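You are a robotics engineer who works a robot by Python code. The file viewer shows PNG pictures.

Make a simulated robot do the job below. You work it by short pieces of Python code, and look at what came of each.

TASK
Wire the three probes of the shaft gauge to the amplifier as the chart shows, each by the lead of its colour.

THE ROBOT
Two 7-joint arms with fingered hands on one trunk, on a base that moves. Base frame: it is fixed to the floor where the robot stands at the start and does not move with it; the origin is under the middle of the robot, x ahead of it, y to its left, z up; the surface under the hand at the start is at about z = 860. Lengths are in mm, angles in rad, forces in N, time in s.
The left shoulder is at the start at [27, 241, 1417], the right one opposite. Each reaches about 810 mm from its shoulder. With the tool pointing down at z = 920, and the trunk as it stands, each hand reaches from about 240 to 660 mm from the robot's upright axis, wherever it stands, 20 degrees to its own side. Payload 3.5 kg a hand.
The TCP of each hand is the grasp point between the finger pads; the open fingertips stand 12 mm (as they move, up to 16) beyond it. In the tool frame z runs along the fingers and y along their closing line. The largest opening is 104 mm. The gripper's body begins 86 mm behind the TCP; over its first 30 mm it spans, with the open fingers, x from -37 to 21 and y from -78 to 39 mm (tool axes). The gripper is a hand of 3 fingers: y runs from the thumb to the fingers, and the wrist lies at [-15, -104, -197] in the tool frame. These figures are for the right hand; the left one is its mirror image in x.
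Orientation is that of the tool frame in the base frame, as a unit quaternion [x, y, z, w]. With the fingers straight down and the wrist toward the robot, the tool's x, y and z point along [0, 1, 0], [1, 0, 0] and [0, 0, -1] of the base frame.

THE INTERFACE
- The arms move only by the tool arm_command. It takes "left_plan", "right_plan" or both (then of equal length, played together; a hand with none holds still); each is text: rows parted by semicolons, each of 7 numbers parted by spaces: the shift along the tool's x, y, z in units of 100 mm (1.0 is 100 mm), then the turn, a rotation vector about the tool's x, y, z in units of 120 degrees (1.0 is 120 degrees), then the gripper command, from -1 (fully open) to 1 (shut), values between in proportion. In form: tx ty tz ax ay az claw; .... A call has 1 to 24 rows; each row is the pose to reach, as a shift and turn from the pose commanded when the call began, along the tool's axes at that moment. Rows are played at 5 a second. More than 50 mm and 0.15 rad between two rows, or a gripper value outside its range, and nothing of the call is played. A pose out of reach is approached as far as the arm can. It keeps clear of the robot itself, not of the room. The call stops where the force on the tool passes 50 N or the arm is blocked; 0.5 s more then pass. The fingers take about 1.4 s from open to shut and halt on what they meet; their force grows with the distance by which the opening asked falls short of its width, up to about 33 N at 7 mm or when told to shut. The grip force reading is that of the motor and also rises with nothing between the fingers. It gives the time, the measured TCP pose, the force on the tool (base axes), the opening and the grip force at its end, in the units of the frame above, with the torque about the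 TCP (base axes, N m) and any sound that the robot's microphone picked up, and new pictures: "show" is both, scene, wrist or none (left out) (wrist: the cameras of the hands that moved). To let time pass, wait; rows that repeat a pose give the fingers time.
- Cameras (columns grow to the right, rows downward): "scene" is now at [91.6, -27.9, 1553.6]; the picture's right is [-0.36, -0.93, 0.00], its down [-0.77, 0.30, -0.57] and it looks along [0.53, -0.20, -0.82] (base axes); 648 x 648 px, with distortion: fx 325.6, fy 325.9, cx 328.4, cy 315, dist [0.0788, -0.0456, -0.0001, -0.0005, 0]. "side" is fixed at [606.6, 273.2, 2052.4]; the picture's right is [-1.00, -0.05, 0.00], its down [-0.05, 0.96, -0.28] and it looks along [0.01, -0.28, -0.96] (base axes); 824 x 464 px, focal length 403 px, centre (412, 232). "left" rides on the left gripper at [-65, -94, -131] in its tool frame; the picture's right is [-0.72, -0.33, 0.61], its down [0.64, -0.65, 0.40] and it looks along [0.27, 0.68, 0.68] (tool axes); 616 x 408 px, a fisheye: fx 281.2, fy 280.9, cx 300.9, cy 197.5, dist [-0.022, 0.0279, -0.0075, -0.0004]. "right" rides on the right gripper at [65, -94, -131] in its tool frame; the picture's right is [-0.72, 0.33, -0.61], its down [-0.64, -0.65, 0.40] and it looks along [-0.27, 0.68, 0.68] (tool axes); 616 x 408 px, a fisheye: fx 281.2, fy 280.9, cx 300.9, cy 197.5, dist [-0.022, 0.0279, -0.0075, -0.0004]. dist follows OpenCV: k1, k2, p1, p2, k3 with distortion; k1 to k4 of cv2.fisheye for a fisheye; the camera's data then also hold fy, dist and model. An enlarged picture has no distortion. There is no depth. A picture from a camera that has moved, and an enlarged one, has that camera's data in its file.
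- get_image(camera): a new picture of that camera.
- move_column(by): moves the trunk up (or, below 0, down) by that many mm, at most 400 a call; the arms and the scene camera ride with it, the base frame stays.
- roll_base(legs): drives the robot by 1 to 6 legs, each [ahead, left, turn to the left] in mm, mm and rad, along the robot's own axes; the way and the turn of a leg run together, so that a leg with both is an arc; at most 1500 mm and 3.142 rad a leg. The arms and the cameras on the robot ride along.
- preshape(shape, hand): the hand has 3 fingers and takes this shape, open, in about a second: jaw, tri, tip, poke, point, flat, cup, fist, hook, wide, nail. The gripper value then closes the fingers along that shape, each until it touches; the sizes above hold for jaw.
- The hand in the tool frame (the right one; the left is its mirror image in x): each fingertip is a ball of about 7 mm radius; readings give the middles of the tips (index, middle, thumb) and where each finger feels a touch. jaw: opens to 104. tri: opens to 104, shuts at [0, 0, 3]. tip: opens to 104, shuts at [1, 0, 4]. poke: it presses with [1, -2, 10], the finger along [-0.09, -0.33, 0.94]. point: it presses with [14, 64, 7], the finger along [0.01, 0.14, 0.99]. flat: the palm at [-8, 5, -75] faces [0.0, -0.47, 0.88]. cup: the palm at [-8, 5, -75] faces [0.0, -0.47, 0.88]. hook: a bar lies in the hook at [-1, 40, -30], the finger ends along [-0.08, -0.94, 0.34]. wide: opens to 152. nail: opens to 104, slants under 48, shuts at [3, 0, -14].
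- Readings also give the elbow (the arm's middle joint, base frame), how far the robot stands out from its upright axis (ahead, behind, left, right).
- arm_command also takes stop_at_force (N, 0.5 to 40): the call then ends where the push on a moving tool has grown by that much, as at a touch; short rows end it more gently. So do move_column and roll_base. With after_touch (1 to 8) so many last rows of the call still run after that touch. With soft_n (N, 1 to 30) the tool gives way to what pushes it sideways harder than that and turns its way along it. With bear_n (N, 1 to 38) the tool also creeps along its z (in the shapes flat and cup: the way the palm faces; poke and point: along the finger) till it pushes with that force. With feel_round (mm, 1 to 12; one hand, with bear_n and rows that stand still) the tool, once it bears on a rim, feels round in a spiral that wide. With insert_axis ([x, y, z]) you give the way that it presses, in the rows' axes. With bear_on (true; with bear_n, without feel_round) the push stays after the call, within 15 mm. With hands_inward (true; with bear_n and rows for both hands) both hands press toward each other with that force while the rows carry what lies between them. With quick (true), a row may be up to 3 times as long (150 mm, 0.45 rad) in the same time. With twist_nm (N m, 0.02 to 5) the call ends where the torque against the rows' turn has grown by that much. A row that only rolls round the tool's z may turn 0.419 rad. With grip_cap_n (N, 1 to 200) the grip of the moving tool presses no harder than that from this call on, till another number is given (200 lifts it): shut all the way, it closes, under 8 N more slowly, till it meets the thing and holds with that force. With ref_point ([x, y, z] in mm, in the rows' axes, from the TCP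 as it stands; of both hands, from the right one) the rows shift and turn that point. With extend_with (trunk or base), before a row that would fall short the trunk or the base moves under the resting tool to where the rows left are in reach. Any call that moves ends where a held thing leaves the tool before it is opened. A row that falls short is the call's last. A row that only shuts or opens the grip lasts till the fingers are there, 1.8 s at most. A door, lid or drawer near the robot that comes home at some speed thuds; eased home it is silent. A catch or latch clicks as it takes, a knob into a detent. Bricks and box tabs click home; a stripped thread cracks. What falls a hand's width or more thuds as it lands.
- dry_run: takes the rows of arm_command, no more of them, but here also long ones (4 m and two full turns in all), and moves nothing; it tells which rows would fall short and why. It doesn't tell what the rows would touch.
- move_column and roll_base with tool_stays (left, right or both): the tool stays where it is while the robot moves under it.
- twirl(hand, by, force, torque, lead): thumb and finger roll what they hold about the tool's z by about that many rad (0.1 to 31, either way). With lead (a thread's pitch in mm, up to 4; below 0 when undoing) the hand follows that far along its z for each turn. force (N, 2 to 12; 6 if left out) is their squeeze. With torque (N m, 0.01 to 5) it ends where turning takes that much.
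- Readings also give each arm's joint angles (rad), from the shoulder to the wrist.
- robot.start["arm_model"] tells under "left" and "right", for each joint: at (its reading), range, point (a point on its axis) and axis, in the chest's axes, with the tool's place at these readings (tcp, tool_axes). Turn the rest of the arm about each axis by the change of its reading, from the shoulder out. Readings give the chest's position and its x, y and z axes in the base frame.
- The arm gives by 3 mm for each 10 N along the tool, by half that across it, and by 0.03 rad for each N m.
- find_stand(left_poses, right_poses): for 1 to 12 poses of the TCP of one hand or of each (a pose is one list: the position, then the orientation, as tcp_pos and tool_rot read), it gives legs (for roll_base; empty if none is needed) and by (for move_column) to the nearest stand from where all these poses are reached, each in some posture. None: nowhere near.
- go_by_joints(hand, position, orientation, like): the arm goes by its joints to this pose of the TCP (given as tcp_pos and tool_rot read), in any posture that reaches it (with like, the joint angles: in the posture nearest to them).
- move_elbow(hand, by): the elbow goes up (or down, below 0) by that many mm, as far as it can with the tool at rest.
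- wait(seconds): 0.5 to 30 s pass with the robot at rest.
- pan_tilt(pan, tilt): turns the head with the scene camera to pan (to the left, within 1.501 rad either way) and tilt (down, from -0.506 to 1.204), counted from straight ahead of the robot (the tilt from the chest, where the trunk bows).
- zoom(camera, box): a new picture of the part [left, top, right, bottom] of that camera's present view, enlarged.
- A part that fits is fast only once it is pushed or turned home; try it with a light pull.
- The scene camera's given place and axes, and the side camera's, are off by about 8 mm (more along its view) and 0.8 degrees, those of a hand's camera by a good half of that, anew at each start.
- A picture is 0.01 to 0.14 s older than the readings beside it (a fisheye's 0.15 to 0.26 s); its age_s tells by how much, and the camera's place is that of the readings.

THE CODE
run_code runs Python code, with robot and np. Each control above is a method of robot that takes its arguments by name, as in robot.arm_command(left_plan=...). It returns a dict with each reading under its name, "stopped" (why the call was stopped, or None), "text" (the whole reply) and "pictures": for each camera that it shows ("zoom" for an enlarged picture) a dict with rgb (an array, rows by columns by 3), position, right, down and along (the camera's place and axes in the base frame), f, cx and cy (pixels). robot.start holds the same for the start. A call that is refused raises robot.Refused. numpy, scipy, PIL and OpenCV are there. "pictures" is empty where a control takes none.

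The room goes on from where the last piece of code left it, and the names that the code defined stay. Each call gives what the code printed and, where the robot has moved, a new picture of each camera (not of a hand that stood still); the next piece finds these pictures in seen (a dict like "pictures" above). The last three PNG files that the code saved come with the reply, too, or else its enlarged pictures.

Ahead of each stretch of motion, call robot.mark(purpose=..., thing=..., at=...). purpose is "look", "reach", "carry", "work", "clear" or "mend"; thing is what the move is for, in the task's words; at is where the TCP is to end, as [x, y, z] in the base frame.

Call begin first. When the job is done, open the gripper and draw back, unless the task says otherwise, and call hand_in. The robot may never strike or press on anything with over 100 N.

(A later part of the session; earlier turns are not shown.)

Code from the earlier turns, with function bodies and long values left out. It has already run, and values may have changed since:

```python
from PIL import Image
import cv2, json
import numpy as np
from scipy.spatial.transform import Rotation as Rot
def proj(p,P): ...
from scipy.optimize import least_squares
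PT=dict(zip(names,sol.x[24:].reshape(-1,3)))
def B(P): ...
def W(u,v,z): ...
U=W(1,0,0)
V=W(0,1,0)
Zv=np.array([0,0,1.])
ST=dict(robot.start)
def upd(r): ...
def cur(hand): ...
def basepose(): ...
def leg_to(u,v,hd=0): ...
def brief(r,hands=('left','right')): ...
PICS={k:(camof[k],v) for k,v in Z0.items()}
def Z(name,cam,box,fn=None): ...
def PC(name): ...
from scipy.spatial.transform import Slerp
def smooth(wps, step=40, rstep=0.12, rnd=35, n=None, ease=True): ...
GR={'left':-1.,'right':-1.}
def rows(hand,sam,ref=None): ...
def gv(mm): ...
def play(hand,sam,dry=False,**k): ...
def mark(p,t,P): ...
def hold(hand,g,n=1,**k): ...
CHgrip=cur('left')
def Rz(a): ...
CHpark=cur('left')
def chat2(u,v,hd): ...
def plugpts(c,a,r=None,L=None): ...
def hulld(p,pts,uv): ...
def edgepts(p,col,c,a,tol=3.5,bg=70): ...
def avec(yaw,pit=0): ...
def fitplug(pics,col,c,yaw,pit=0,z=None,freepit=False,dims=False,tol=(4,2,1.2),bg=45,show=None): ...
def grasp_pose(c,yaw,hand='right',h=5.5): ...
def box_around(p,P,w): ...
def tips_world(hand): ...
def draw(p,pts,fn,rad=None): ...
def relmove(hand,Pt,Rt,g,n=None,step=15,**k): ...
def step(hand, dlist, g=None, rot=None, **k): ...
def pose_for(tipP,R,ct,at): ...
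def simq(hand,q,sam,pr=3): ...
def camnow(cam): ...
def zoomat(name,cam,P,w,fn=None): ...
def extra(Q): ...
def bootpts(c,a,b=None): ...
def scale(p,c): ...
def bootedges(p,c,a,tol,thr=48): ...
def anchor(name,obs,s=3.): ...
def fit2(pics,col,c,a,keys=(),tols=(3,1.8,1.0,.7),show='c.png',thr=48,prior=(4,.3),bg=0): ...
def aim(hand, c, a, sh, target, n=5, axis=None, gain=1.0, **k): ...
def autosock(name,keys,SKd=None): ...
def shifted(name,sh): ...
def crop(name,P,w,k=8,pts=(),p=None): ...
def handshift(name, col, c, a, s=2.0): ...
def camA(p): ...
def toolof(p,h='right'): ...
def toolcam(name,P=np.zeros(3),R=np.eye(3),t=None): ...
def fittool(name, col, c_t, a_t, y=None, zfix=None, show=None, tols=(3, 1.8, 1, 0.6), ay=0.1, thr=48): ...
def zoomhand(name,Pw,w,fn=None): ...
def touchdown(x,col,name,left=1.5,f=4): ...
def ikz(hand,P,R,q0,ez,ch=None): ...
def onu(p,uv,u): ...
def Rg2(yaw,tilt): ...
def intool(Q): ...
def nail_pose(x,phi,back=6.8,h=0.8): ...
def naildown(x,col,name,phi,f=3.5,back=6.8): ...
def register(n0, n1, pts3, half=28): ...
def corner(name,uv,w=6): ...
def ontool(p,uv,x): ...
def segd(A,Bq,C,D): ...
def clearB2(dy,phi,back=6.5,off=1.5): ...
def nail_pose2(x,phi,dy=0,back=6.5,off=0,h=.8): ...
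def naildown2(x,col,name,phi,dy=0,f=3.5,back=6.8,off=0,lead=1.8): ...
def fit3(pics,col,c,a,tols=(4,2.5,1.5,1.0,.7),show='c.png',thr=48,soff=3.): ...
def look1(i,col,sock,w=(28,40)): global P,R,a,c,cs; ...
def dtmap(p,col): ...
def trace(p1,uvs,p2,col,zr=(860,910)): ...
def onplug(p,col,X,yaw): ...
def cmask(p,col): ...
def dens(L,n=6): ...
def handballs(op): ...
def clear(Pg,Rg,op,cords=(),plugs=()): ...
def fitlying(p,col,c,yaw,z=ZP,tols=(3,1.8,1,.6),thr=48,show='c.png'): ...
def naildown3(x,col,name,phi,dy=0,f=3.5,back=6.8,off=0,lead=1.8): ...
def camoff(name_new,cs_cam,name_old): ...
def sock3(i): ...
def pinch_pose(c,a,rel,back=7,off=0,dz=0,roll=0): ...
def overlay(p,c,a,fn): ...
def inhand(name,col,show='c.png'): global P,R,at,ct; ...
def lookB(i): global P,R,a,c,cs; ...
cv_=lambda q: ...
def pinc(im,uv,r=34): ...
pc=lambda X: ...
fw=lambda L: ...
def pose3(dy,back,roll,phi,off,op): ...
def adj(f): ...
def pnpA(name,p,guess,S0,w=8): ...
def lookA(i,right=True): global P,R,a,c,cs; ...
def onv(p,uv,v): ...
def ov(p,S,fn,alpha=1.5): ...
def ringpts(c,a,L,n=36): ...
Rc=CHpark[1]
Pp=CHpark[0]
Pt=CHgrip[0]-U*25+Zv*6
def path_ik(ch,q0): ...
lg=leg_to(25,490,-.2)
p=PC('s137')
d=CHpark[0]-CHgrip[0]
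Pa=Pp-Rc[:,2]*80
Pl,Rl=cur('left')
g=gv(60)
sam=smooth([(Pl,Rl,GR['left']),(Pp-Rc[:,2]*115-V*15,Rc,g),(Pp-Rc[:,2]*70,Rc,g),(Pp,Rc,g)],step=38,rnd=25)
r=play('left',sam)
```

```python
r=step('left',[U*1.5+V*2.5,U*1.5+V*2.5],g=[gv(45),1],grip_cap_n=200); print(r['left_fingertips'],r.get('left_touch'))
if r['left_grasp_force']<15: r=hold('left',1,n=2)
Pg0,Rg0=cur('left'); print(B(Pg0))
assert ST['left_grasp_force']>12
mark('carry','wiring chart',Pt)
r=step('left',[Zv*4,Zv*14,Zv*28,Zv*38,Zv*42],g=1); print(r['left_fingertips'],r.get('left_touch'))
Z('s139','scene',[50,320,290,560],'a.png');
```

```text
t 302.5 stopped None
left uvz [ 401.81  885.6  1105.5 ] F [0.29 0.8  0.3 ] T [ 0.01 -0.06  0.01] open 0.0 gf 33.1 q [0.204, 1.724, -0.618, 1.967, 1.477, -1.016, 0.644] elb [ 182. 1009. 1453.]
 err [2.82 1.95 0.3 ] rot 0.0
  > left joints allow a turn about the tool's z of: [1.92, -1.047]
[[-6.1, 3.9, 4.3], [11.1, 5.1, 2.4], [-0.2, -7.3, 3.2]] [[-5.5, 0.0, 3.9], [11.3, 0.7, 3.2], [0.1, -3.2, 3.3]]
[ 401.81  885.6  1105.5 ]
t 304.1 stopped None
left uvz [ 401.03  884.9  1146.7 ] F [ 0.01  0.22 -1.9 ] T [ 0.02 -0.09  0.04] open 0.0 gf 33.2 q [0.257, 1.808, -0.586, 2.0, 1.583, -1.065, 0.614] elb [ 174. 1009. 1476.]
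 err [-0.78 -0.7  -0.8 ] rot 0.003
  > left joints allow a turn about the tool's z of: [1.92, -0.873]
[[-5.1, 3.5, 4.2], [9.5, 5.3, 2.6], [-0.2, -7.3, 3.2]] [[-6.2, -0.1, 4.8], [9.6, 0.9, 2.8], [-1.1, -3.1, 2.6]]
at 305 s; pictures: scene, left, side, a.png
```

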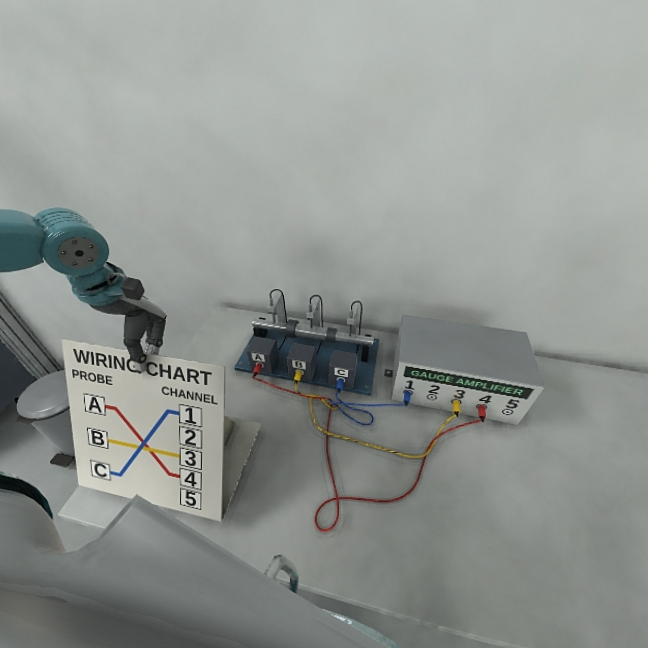

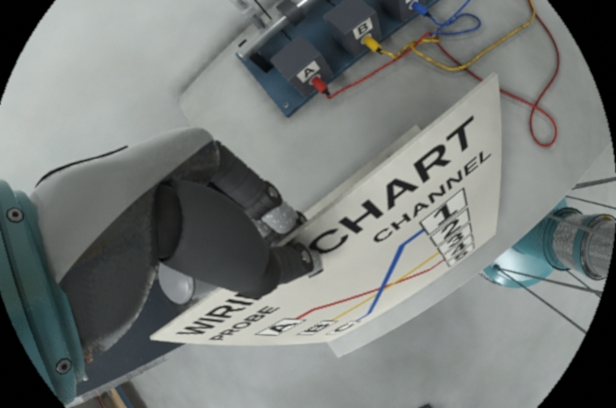

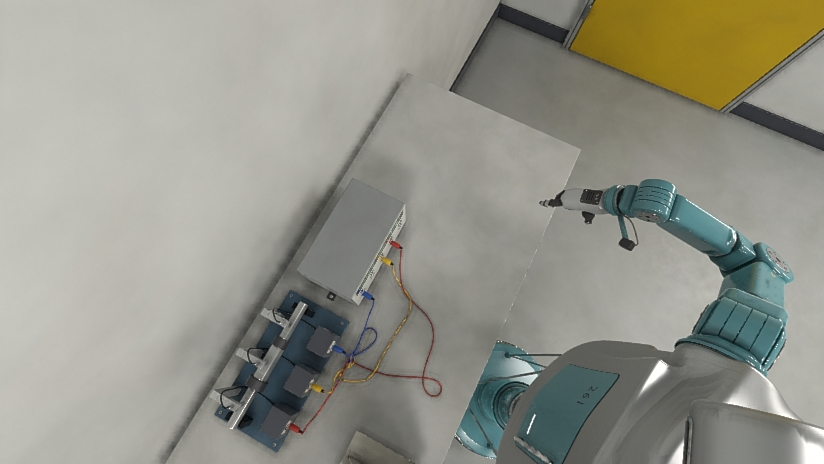

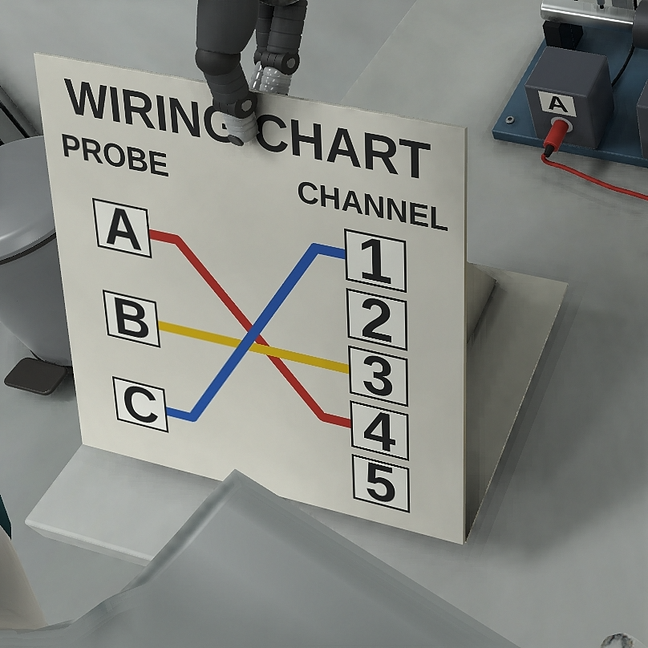

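```python
KS=['cTL','cTR','cFR','cFL','cbBR']; M0=np.array([PT[k] for k in KS]); cen=CHgrip[0]
def chartfit(name,uvs,t0,p=None,prior=True):
    p=PC(name) if p is None else p; ix=[i for i,u_ in enumerate(uvs) if u_ is not None]; uv=np.array([uvs[i] for i in ix],float)
    X=lambda y:cen+y[:3]+Rot.from_rotvec(y[3:]).apply(M0-cen)
    o=least_squares(lambda y:np.r_[(proj(p,X(y)[ix])-uv).ravel(),(y[:3]-t0)/6,y[3:]/.2],np.r_[t0,0,0,0],x_scale=[1,1,1,.01,.01,.01])
    print('shift',B(o.x[:3]),'rot',B(o.x[3:]).round(3),'res',o.fun[:2*len(ix)].round(1)); print(np.array([B(x_) for x_ in X(o.x)]).round(1)); return o.x
y0=chartfit('s137',[(58,55),(528,121),(518,568),(90,484),(614,288)],CHpark[0]-cen)
Pl,Rl=cur('left'); y1=chartfit('s139',[(34,53),(466,128),(463,545),(83,445),(569,283)],Pl-cen); print(B(Pl-cen))
```

```text
shift [-119.95  462.74    1.2 ] rot [-0. -0. -0.] res [-0.1  0.8 -0.5 -0.2  1.  -0.9 -1.2 -1.1  1.1  1.6]
[[ 401.7 1041.5 1122.3]
 [ 419.6  742.5 1125.1]
 [ 271.2  731.3  862.6]
 [ 252.1 1032.5  862.1]
 [ 461.2  742.7  861.5]]
shift [-118.72  461.67   43.4 ] rot [-0.02 -0.06 -0.06] res [ 0.4 -0.  -1.2  0.1  2.4 -0.5 -1.3 -1.  -0.2  1.6]
[[ 411.1 1040.3 1162.4]
 [ 411.2  740.8 1170.5]
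 [ 277.4  733.7  900.1]
 [ 276.1 1035.4  894.2]
 [ 467.5  734.   909.7]]
[-118.39  461.31   42.3 ]
at 305 s; pictures: none, as the robot has not moved
```

```python
Pl,Rl=cur('left'); Rf=Rot.from_rotvec(-y1[3:]).as_matrix()@Rl; Rm=Slerp([0,1],Rot.from_matrix([Rl,Rf]))
Pt=CHgrip[0]-U*25; Ph=Pt+Zv*26
sam=smooth([(Pl,Rl,1),(W(425,760,1156),Rm(.3).as_matrix(),1),(W(465,480,1154),Rm(.9).as_matrix(),1),(Pt+Zv*42+V*3,Rf,1),(Ph,Rf,1)],step=27,rnd=30,ease=True); print(len(sam))
simq('left',np.array(ST['left_joint angles']),sam,pr=4)
rr=robot.dry_run(left_plan=rows('left',sam)); print(rr['text']); assert 'every row' in rr['text']
mark('carry','wiring chart',Pt+Zv*6)
r=play('left',sam); print(r['left_fingertips'],r.get('left_touch'))
Pl,Rl=cur('left'); zoomat('s140','scene',W(450,425,980),130,'a.png'); zoomat('d23','side',W(480,425,950),80,'b.png')
print([proj(PC('s140'),m_+Pl-cen).round() for m_ in M0])
```

```text
21
    [ 403.  875. 1147.] [ 0.25  1.77 -0.55  2.02  1.55 -1.11  0.66] 0.0 [ 177. 1009. 1468.]
    [ 421.  780. 1154.] [ 0.51  1.28 -0.49  2.08  1.28 -1.65  0.91] 0.0 [ 228.  985. 1343.]
    [ 436.  680. 1155.] [ 0.76  0.91 -0.66  2.04  1.13 -1.9   1.1 ] 0.0 [ 296.  911. 1287.]
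    [ 451.  579. 1155.] [ 0.92  0.59 -0.81  1.87  1.01 -2.    1.23] 0.0 [ 344.  821. 1270.]
    [ 468.  480. 1153.] [ 1.04  0.29 -0.92  1.57  0.92 -1.97  1.27] 0.0 [ 369.  729. 1279.]
    [ 494.  424. 1130.] [ 1.11  0.11 -0.98  1.24  0.86 -1.84  1.2 ] 0.0 [ 372.  671. 1293.]
every row is in reach
left fingertips at the last pose, as now bent (base frame): [[627.0, 169.0, 1124.0], [635.0, 184.0, 1124.0], [622.0, 177.0, 1131.0]]
t 311.6 stopped None
left uvz [ 496.56  425.26 1128.1 ] F [ 0.18 -0.14 -2.3 ] T [ 0.01 -0.13 -0.03] open 0.0 gf 32.8 q [1.241, 0.176, -1.215, 1.237, 1.08, -1.714, 1.286] elb [ 385.  686. 1323.]
 err [ 2.14  1.67 -2.3 ] rot 0.003
  > left joints allow a turn about the tool's z of: [1.745, -0.873]
[[-5.8, 3.2, 3.9], [9.5, 5.3, 2.6], [-1.5, -7.5, 2.3]] [[-5.3, -0.6, 5.2], [10.1, 0.5, 3.1], [-1.0, -3.9, 1.8]]
[array([144., 102.]), array([597., 159.]), array([514., 545.]), array([108., 472.]), array([476., 306.])]
at 314 s; pictures: scene, left, side, a.png, b.png
```

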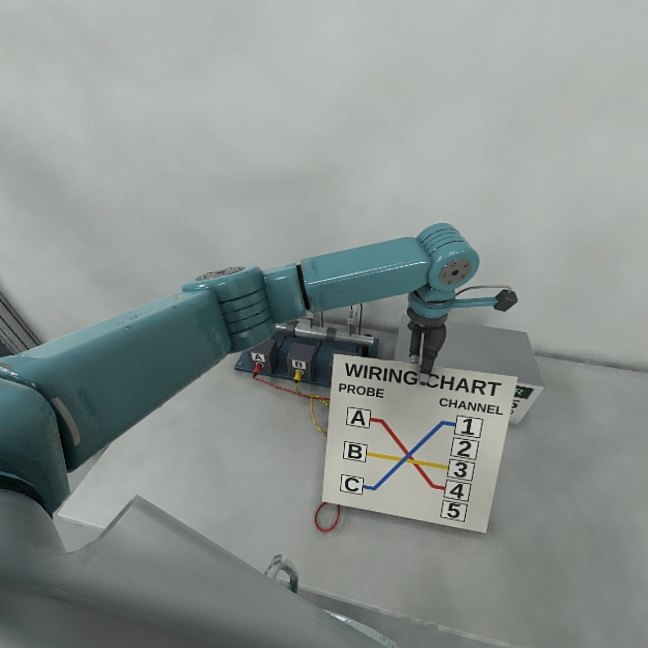

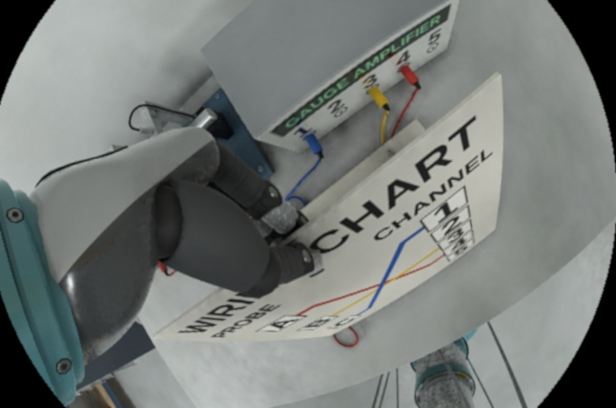

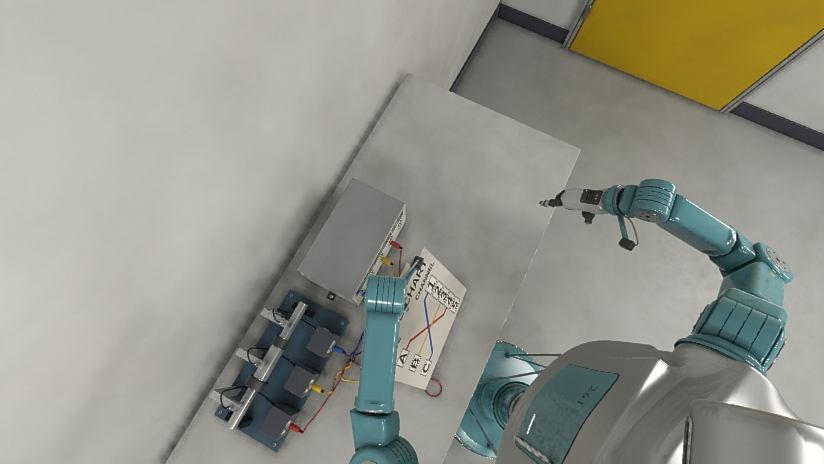

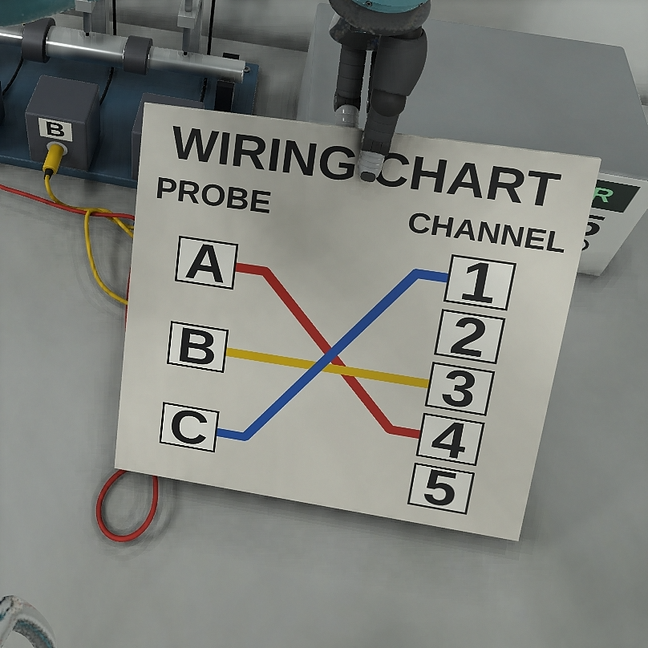

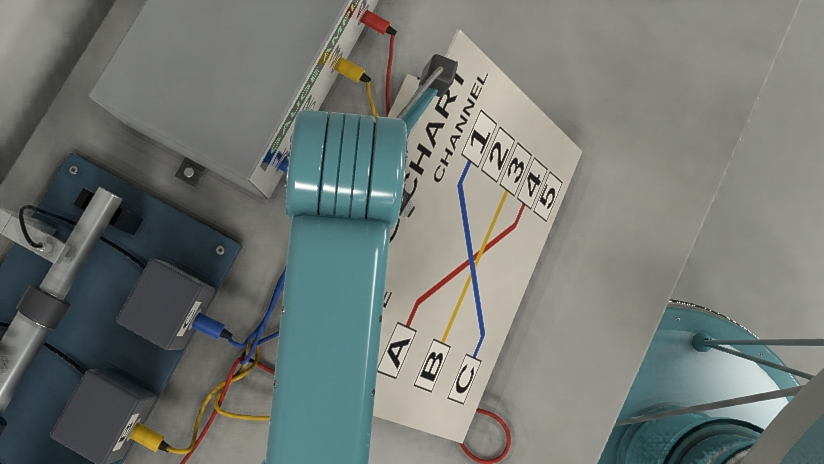

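```python
y2=chartfit('s140',[(144,102),(601,157),(519,541),(115,468),None],Pl-cen)
r=step('left',[-Zv*k-U*min(k,6)*.3 for k in(3,7,11,14,16.5,18.5,20,21.5,23)],g=1,stop_at_force=3.0); print(r['left_fingertips'],r.get('left_touch'))
Pl,Rl=cur('left'); zoomat('s141','scene',W(450,425,980),130,'a.png'); Z('l141','left',[270,30,470,230],'b.png');
```

```text
shift [-23.68   1.17  25.77] rot [-0.02 -0.02 -0.01] res [ 0.6  0.7 -0.3 -0.1  0.8 -0.1 -1.1 -0.5]
[[ 498.7  580.1 1144.8]
 [ 514.4  281.  1152. ]
 [ 371.2  267.3  886.8]
 [ 354.1  568.5  881.8]
 [ 561.1  277.4  889.3]]
t 317.7 stopped stopped in row 6 (left hand): the force on the tool changed by as much as was asked; the commanded pose now lies on the row's line, as far along as the tool got
left uvz [ 494.2   425.59 1115.1 ] F [-0.61  0.6  -1.7 ] T [-0.01 -0.07  0.05] open 0.0 gf 33.0 q [1.225, 0.182, -1.244, 1.234, 1.082, -1.677, 1.292] elb [ 385.  681. 1320.]
 err [-0.56  0.33 10.  ] rot 0.003
  > left joints allow a turn about the tool's z of: [1.745, -0.698]
  > stopped in row 6 (left hand): the force on the tool changed by as much as was asked; the commanded pose now lies on the row's line, as far along as the tool got
[[-5.8, 3.2, 3.9], [9.5, 5.3, 2.6], [-1.9, -6.3, 3.7]] [[-5.8, 0.2, 5.4], [9.9, 0.6, 4.4], [-1.9, -3.4, 2.0]]
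at 320 s; pictures: scene, left, side, a.png, b.png
```

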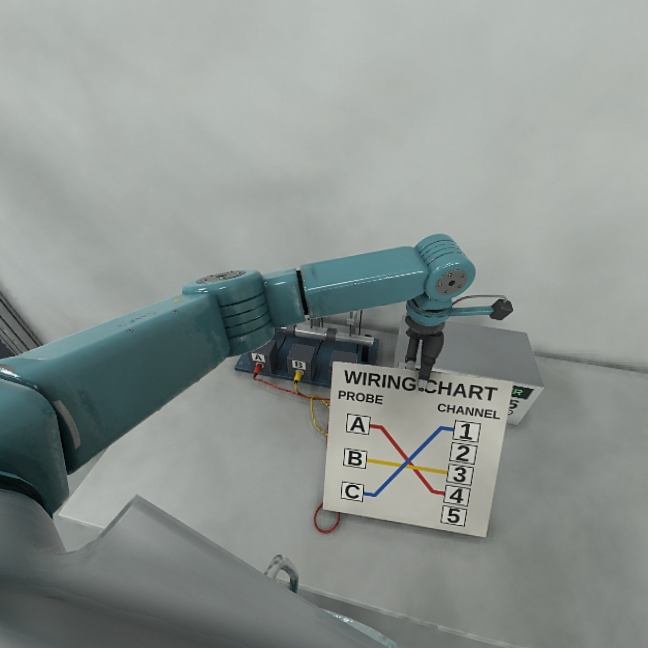

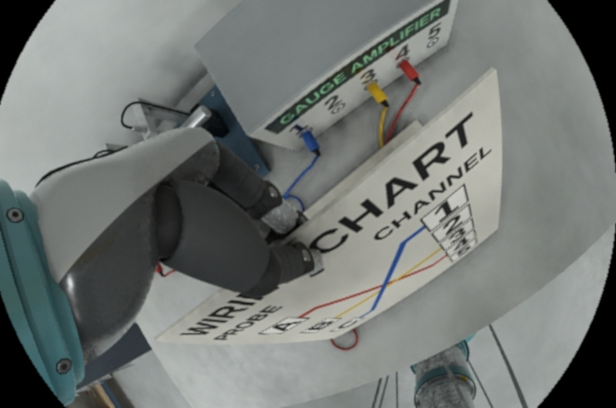

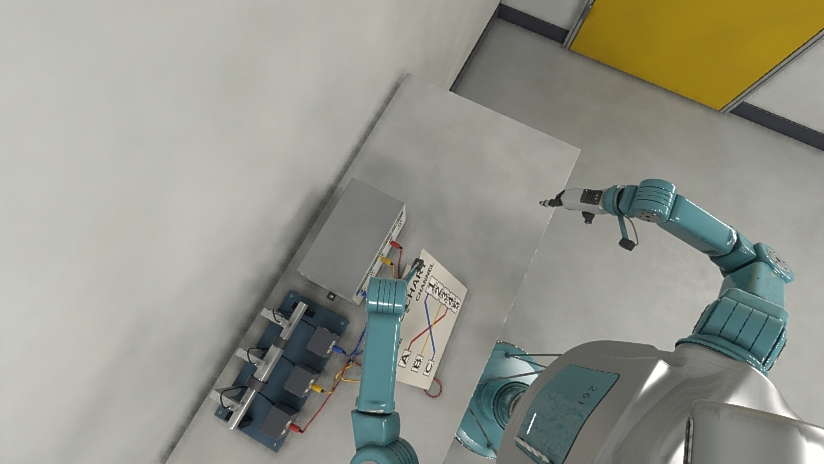

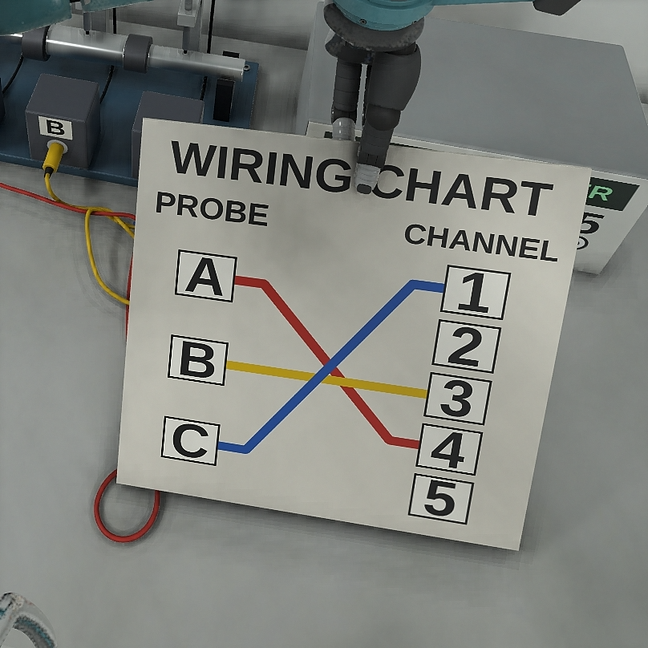

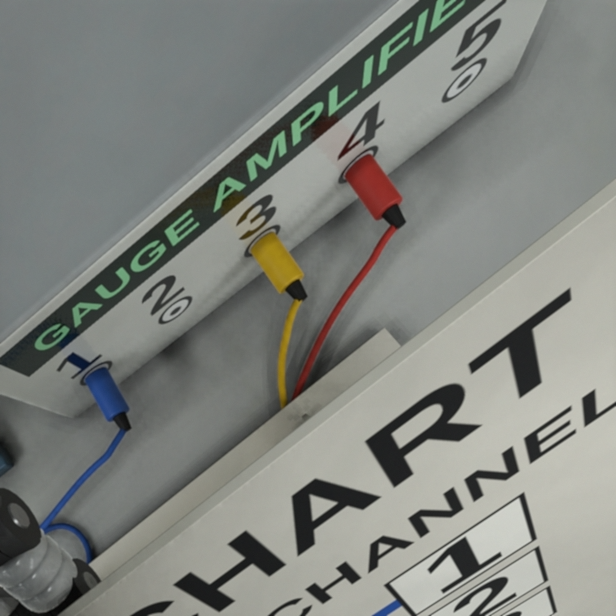

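```python
Pl,Rl=cur('left')
r=step('left',[-Zv*2,-Zv*4,-Zv*4.2,-Zv*4.2,-Zv*4.2,-Zv*4.2],g=[1,1,gv(8),gv(18),gv(35),gv(60)]); print(r['left_fingertips'],r.get('left_touch'),r.get('heard'))
zoomat('s142','scene',W(450,425,980),130,'a.png'); Z('l142','left',[200,130,400,330],'b.png');
```

```text
t 324.9 stopped None
left uvz [ 492.54  425.59 1110.7 ] F [-0.52  0.64  0.2 ] T [-0.   -0.01 -0.01] open 58.7 gf 0.0 q [1.218, 0.183, -1.246, 1.232, 1.077, -1.67, 1.29] elb [ 384.  687. 1318.]
 err [-1.66 -0.   -0.2 ] rot 0.003
  > left joints allow a turn about the tool's z of: [1.745, -0.698]
[[-5.7, 35.2, 4.8], [11.5, 37.0, 4.2], [-0.5, -37.6, 3.3]] None None
at 327 s; pictures: scene, left, side, a.png, b.png
```

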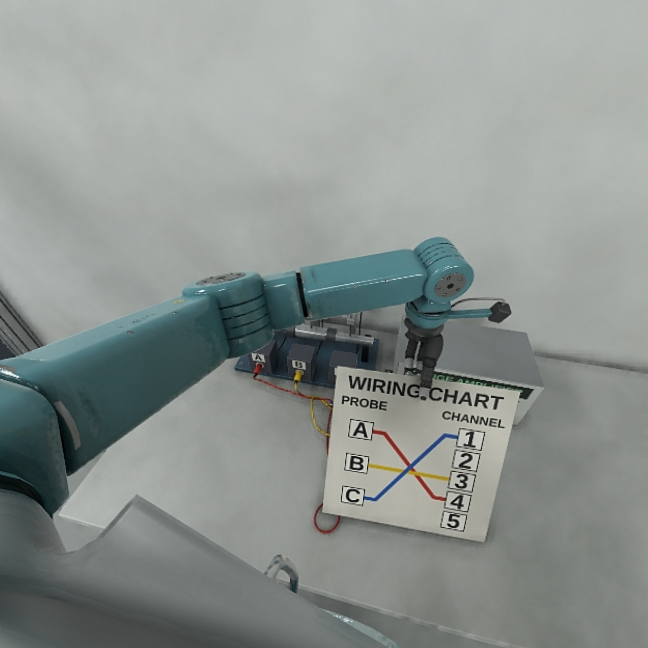

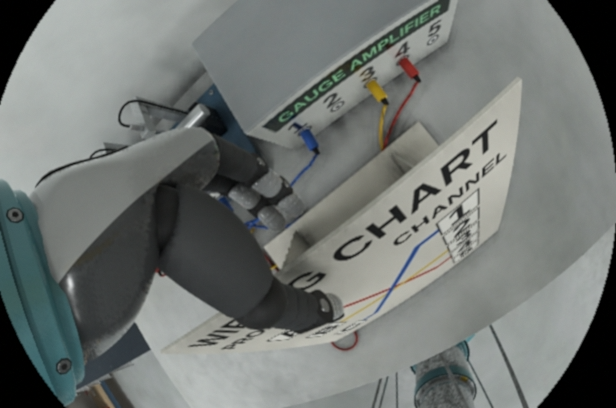

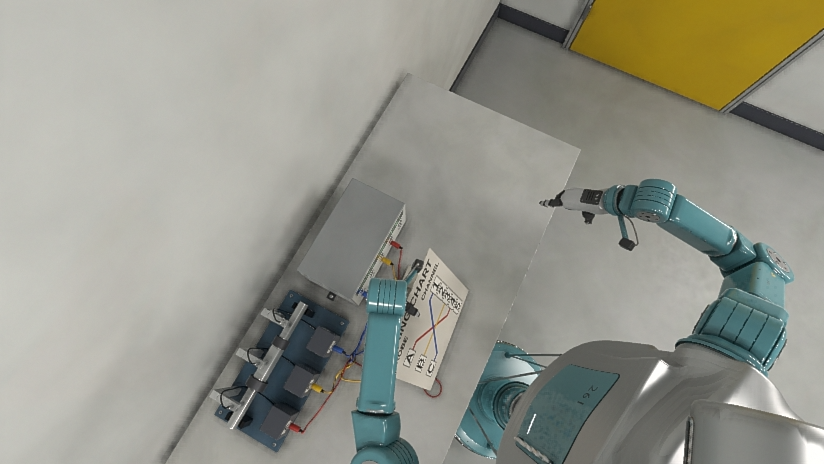

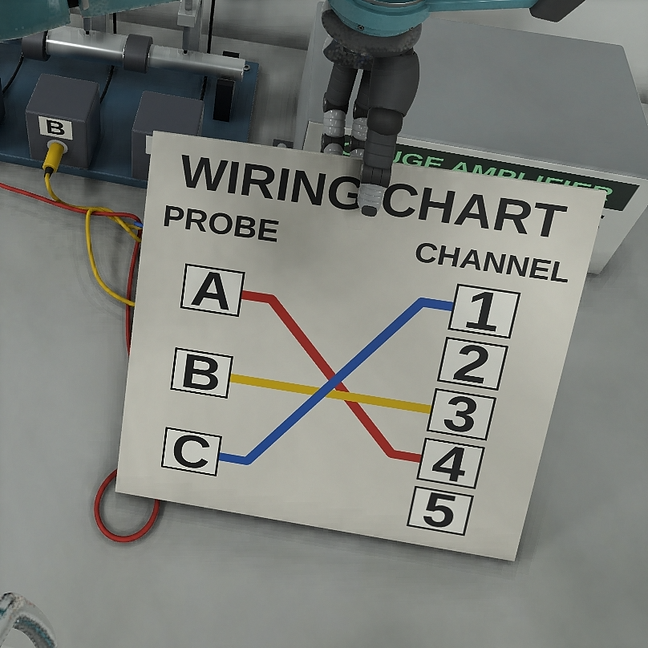

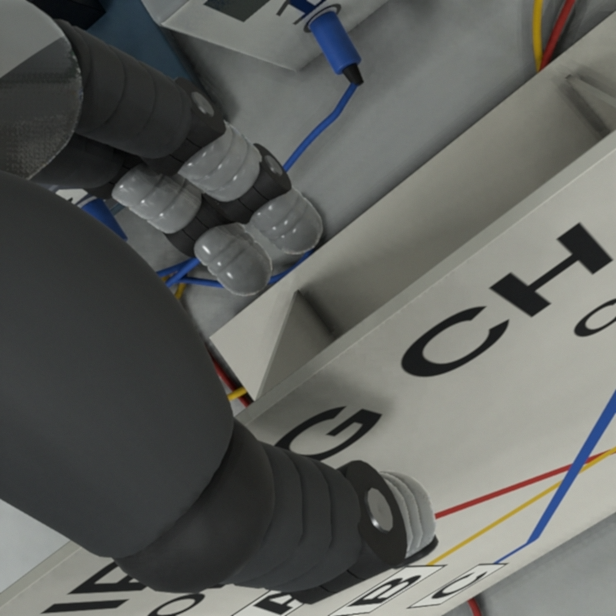

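```python
y3=chartfit('s142',[(153,130),(604,190),(514,561),(115,491),None],Pt-cen+Zv*5)
Xn=cen+y3[:3]+Rot.from_rotvec(y3[3:]).apply(M0-cen)
print('corner shifts',[np.linalg.norm(a_-b_).round(1) for a_,b_ in zip(Xn,M0)],'angle deg',np.degrees(np.linalg.norm(y3[3:])))
for nm,pt in(('panel centre',M0[:4].mean(0)),('base centre',(M0[3]+M0[4])/2)):
    print(nm,B(cen+y3[:3]+Rot.from_rotvec(y3[3:]).apply(pt-cen)-pt))
zoomat('d24','side',W(470,425,950),80,'b.png');
p0=dict(robot.start['pictures']['side']); print([proj(PC('d24'),x_).round() for x_ in Xn])
```

```text
shift [-34.25  -7.71   7.34] rot [ 0.02 -0.02  0.01] res [ 0.5  0.6 -0.4 -0.4  0.4  0.1 -0.6 -0.5]
[[ 485.4  570.7 1131.5]
 [ 506.4  271.9 1128.9]
 [ 363.8  264.4  863.1]
 [ 341.4  565.2  868. ]
 [ 553.6  277.7  866.3]]
corner shifts [np.float64(38.5), np.float64(34.5), np.float64(27.5), np.float64(31.3), np.float64(28.1)] angle deg 1.7296244908573821
panel centre [-31.66  -6.49   5.94]
base centre [-28.67  -4.09   6.47]
[array([307., 380.]), array([463.,  25.]), array([579., 148.]), array([466., 439.]), array([409.,  74.])]
at 329 s; pictures: b.png
```

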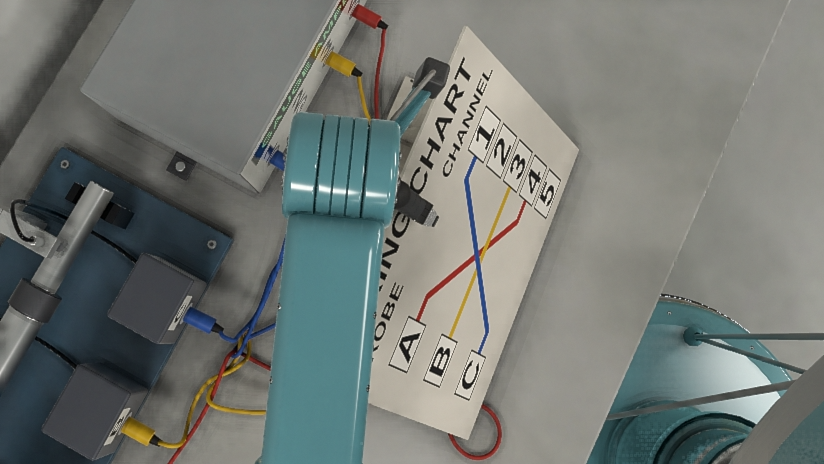

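```python
Pl,Rl=cur('left'); g=GR['left']; R1=Rot.from_rotvec(-V*.35).as_matrix()@Rl; print(B(R1[:,2]))
P1=W(440,680,1255)
sam=smooth([(Pl,Rl,g),(Pl-Rl[:,2]*65,Rl,g),(W(510,480,1215),Slerp([0,1],Rot.from_matrix([Rl,R1]))(.5).as_matrix(),-.6),(P1,R1,-1)],step=38,rnd=22); print(len(sam))
simq('left',np.array(ST['left_joint angles']),sam,pr=3)
rr=robot.dry_run(left_plan=rows('left',sam)); print(rr['text']); assert 'every row' in rr['text']
mark('clear','wiring chart',P1)
r=play('left',sam)
zoomat('s143','scene',W(450,425,980),130,'a.png'); zoomat('d25','side',W(560,520,900),115,'b.png');
```

```text
[-0.23 -0.06 -0.97]
12
    [ 500.  426. 1122.] [ 1.24  0.18 -1.23  1.21  1.09 -1.68  1.27] 0.0 [ 385.  685. 1324.]
    [ 517.  461. 1196.] [ 1.34  0.3  -1.18  1.41  1.11 -1.79  1.31] 0.0 [ 396.  722. 1356.]
    [ 485.  551. 1229.] [ 1.31  0.63 -1.11  1.89  1.13 -1.87  1.42] 0.0 [ 379.  820. 1359.]
    [ 451.  648. 1249.] [ 1.26  0.99 -1.    2.22  1.21 -1.84  1.4 ] 0.0 [ 326.  916. 1372.]
    [ 440.  680. 1255.] [ 1.24  1.13 -0.96  2.3   1.24 -1.79  1.36] 0.0 [ 298.  946. 1382.]
every row is in reach
left fingertips at the last pose, as now bent (base frame): [[719.0, 410.0, 1244.0], [725.0, 426.0, 1244.0], [653.0, 439.0, 1263.0]]
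t 334.3 stopped None
left uvz [ 442.28  679.75 1258.3 ] F [ 0.48 -0.55  0.3 ] T [-0.05 -0.04  0.  ] open 102.6 gf 0.0 q [1.388, 1.155, -1.124, 2.295, 1.274, -1.735, 1.381] elb [ 298.  948. 1400.]
 err [ 2.28 -0.25  3.3 ] rot 0.009
  > left joints allow a turn about the tool's z of: [4.014, -2.094]
at 337 s; pictures: scene, left, side, a.png, b.png
```

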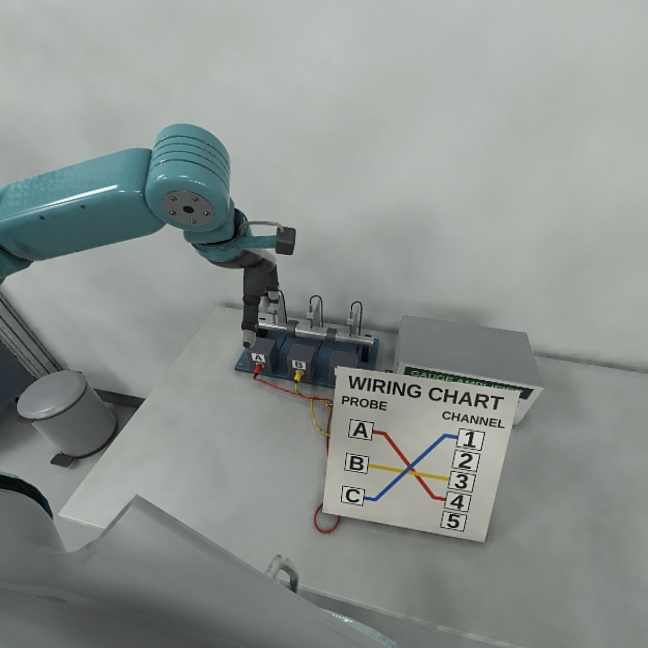

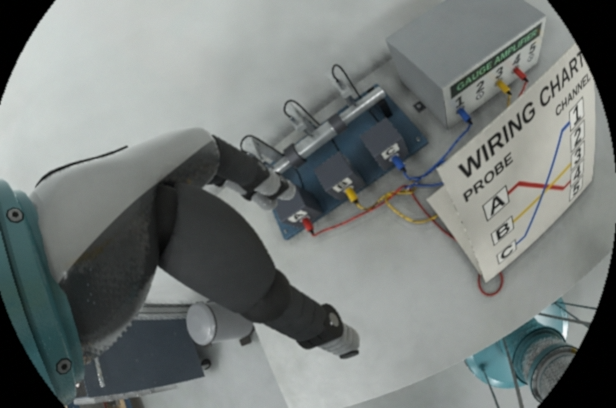

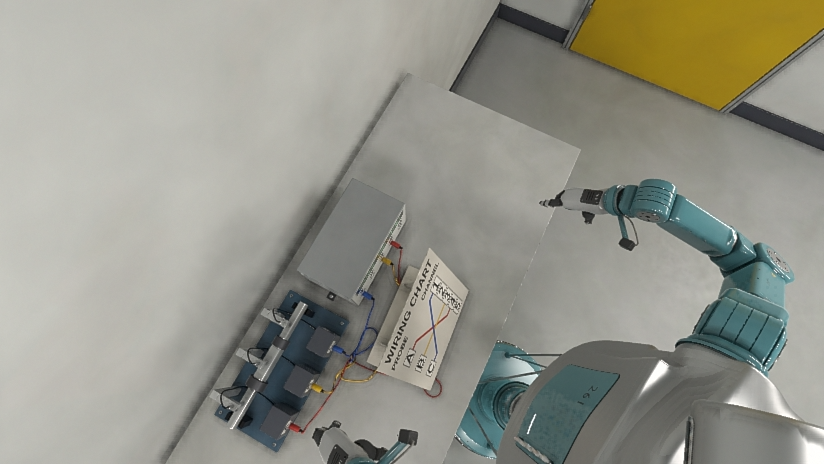

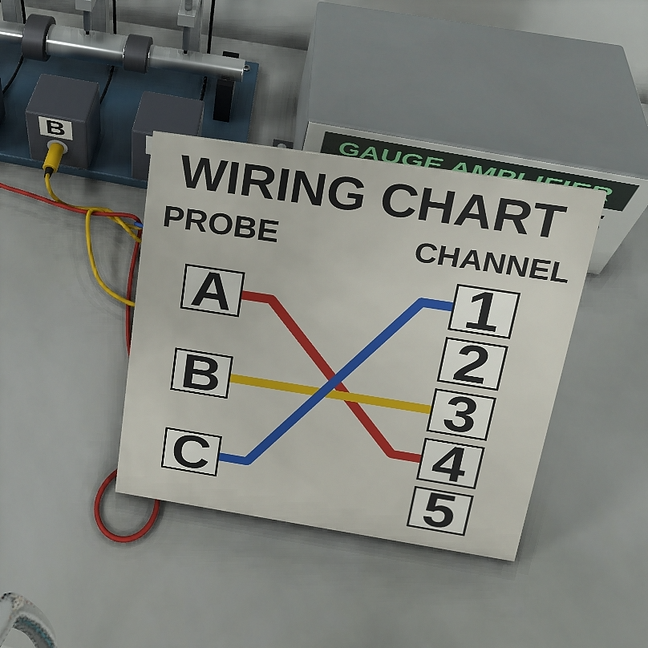

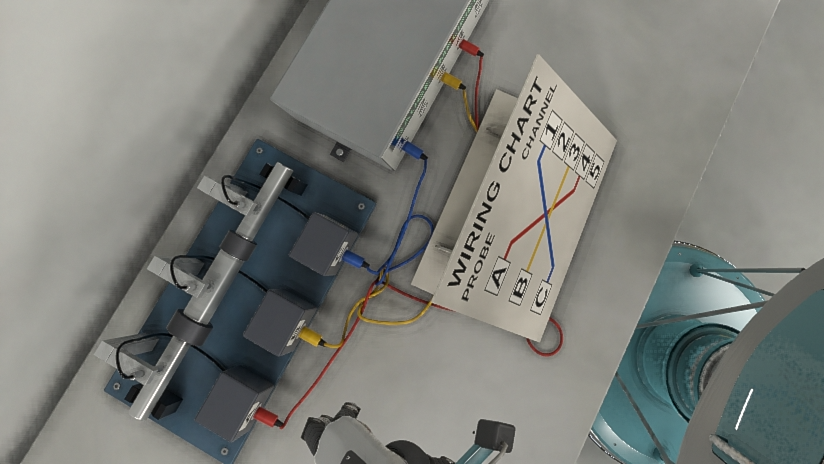

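```python
i0=np.asarray(robot.start['pictures']['side']['rgb']).astype(np.uint8); rn=robot.get_image(camera='side'); i1=np.asarray(rn['pictures']['side']['rgb']).astype(np.uint8)
PICS['dS']=('side',rn['pictures']['side']); pS=PC('dS')
up=lambda im:cv2.resize(im[235:400,345:485],None,fx=4,fy=4,interpolation=cv2.INTER_CUBIC)
A_,B_=up(i0),up(i1)
for im,X_ in((A_,M0),(B_,Xn)):
    for q_ in proj(pS,X_): cv2.circle(im,tuple((((q_-[345,235])+.5)*4-.5).round().astype(int).tolist()),3,(0,255,0),1)
Image.fromarray(np.hstack([A_,B_])).save('a.png')
zoomat('d26','side',W(615,335,905),40,'b.png'); zoomat('d27','side',W(612,697,905),52,'c.png');
```

```text
at 341 s; pictures: a.png, b.png, c.png
```

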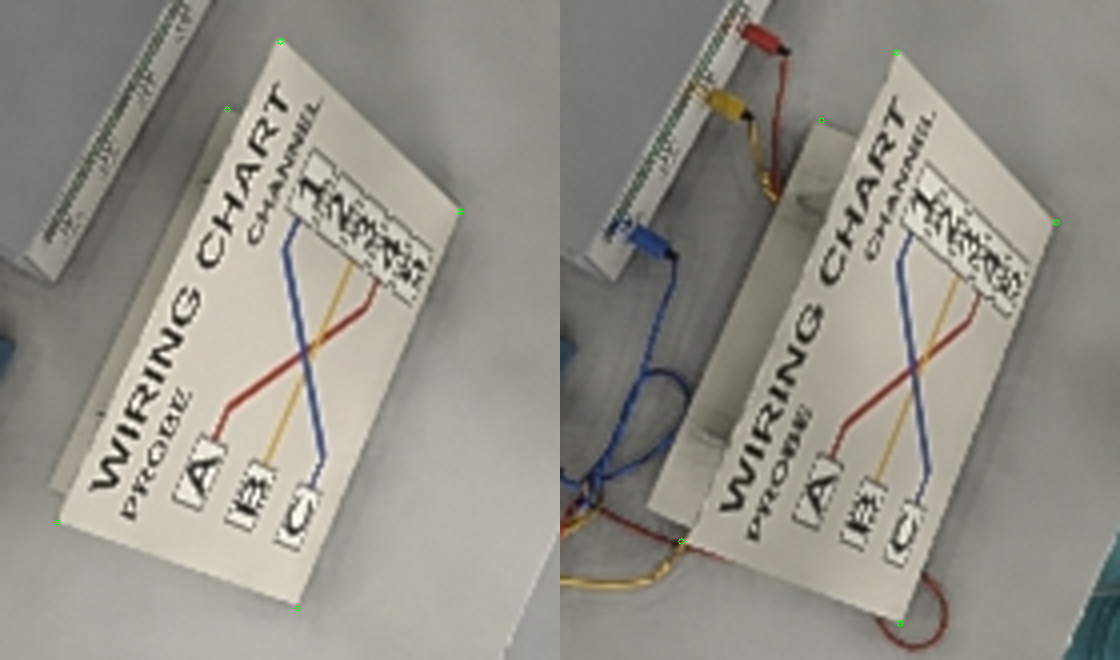

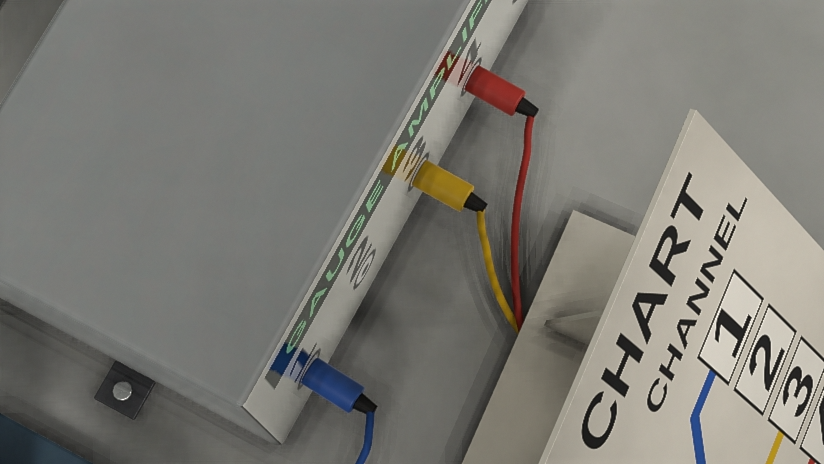

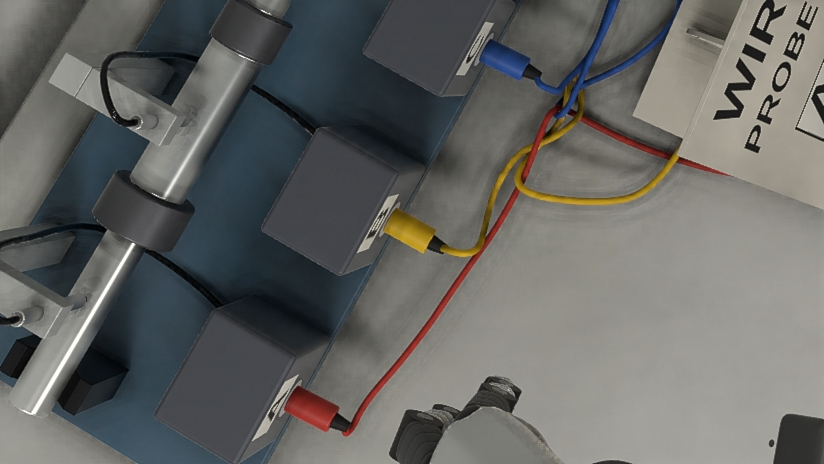

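Request:
hand_in()

```text
Handed in.
```

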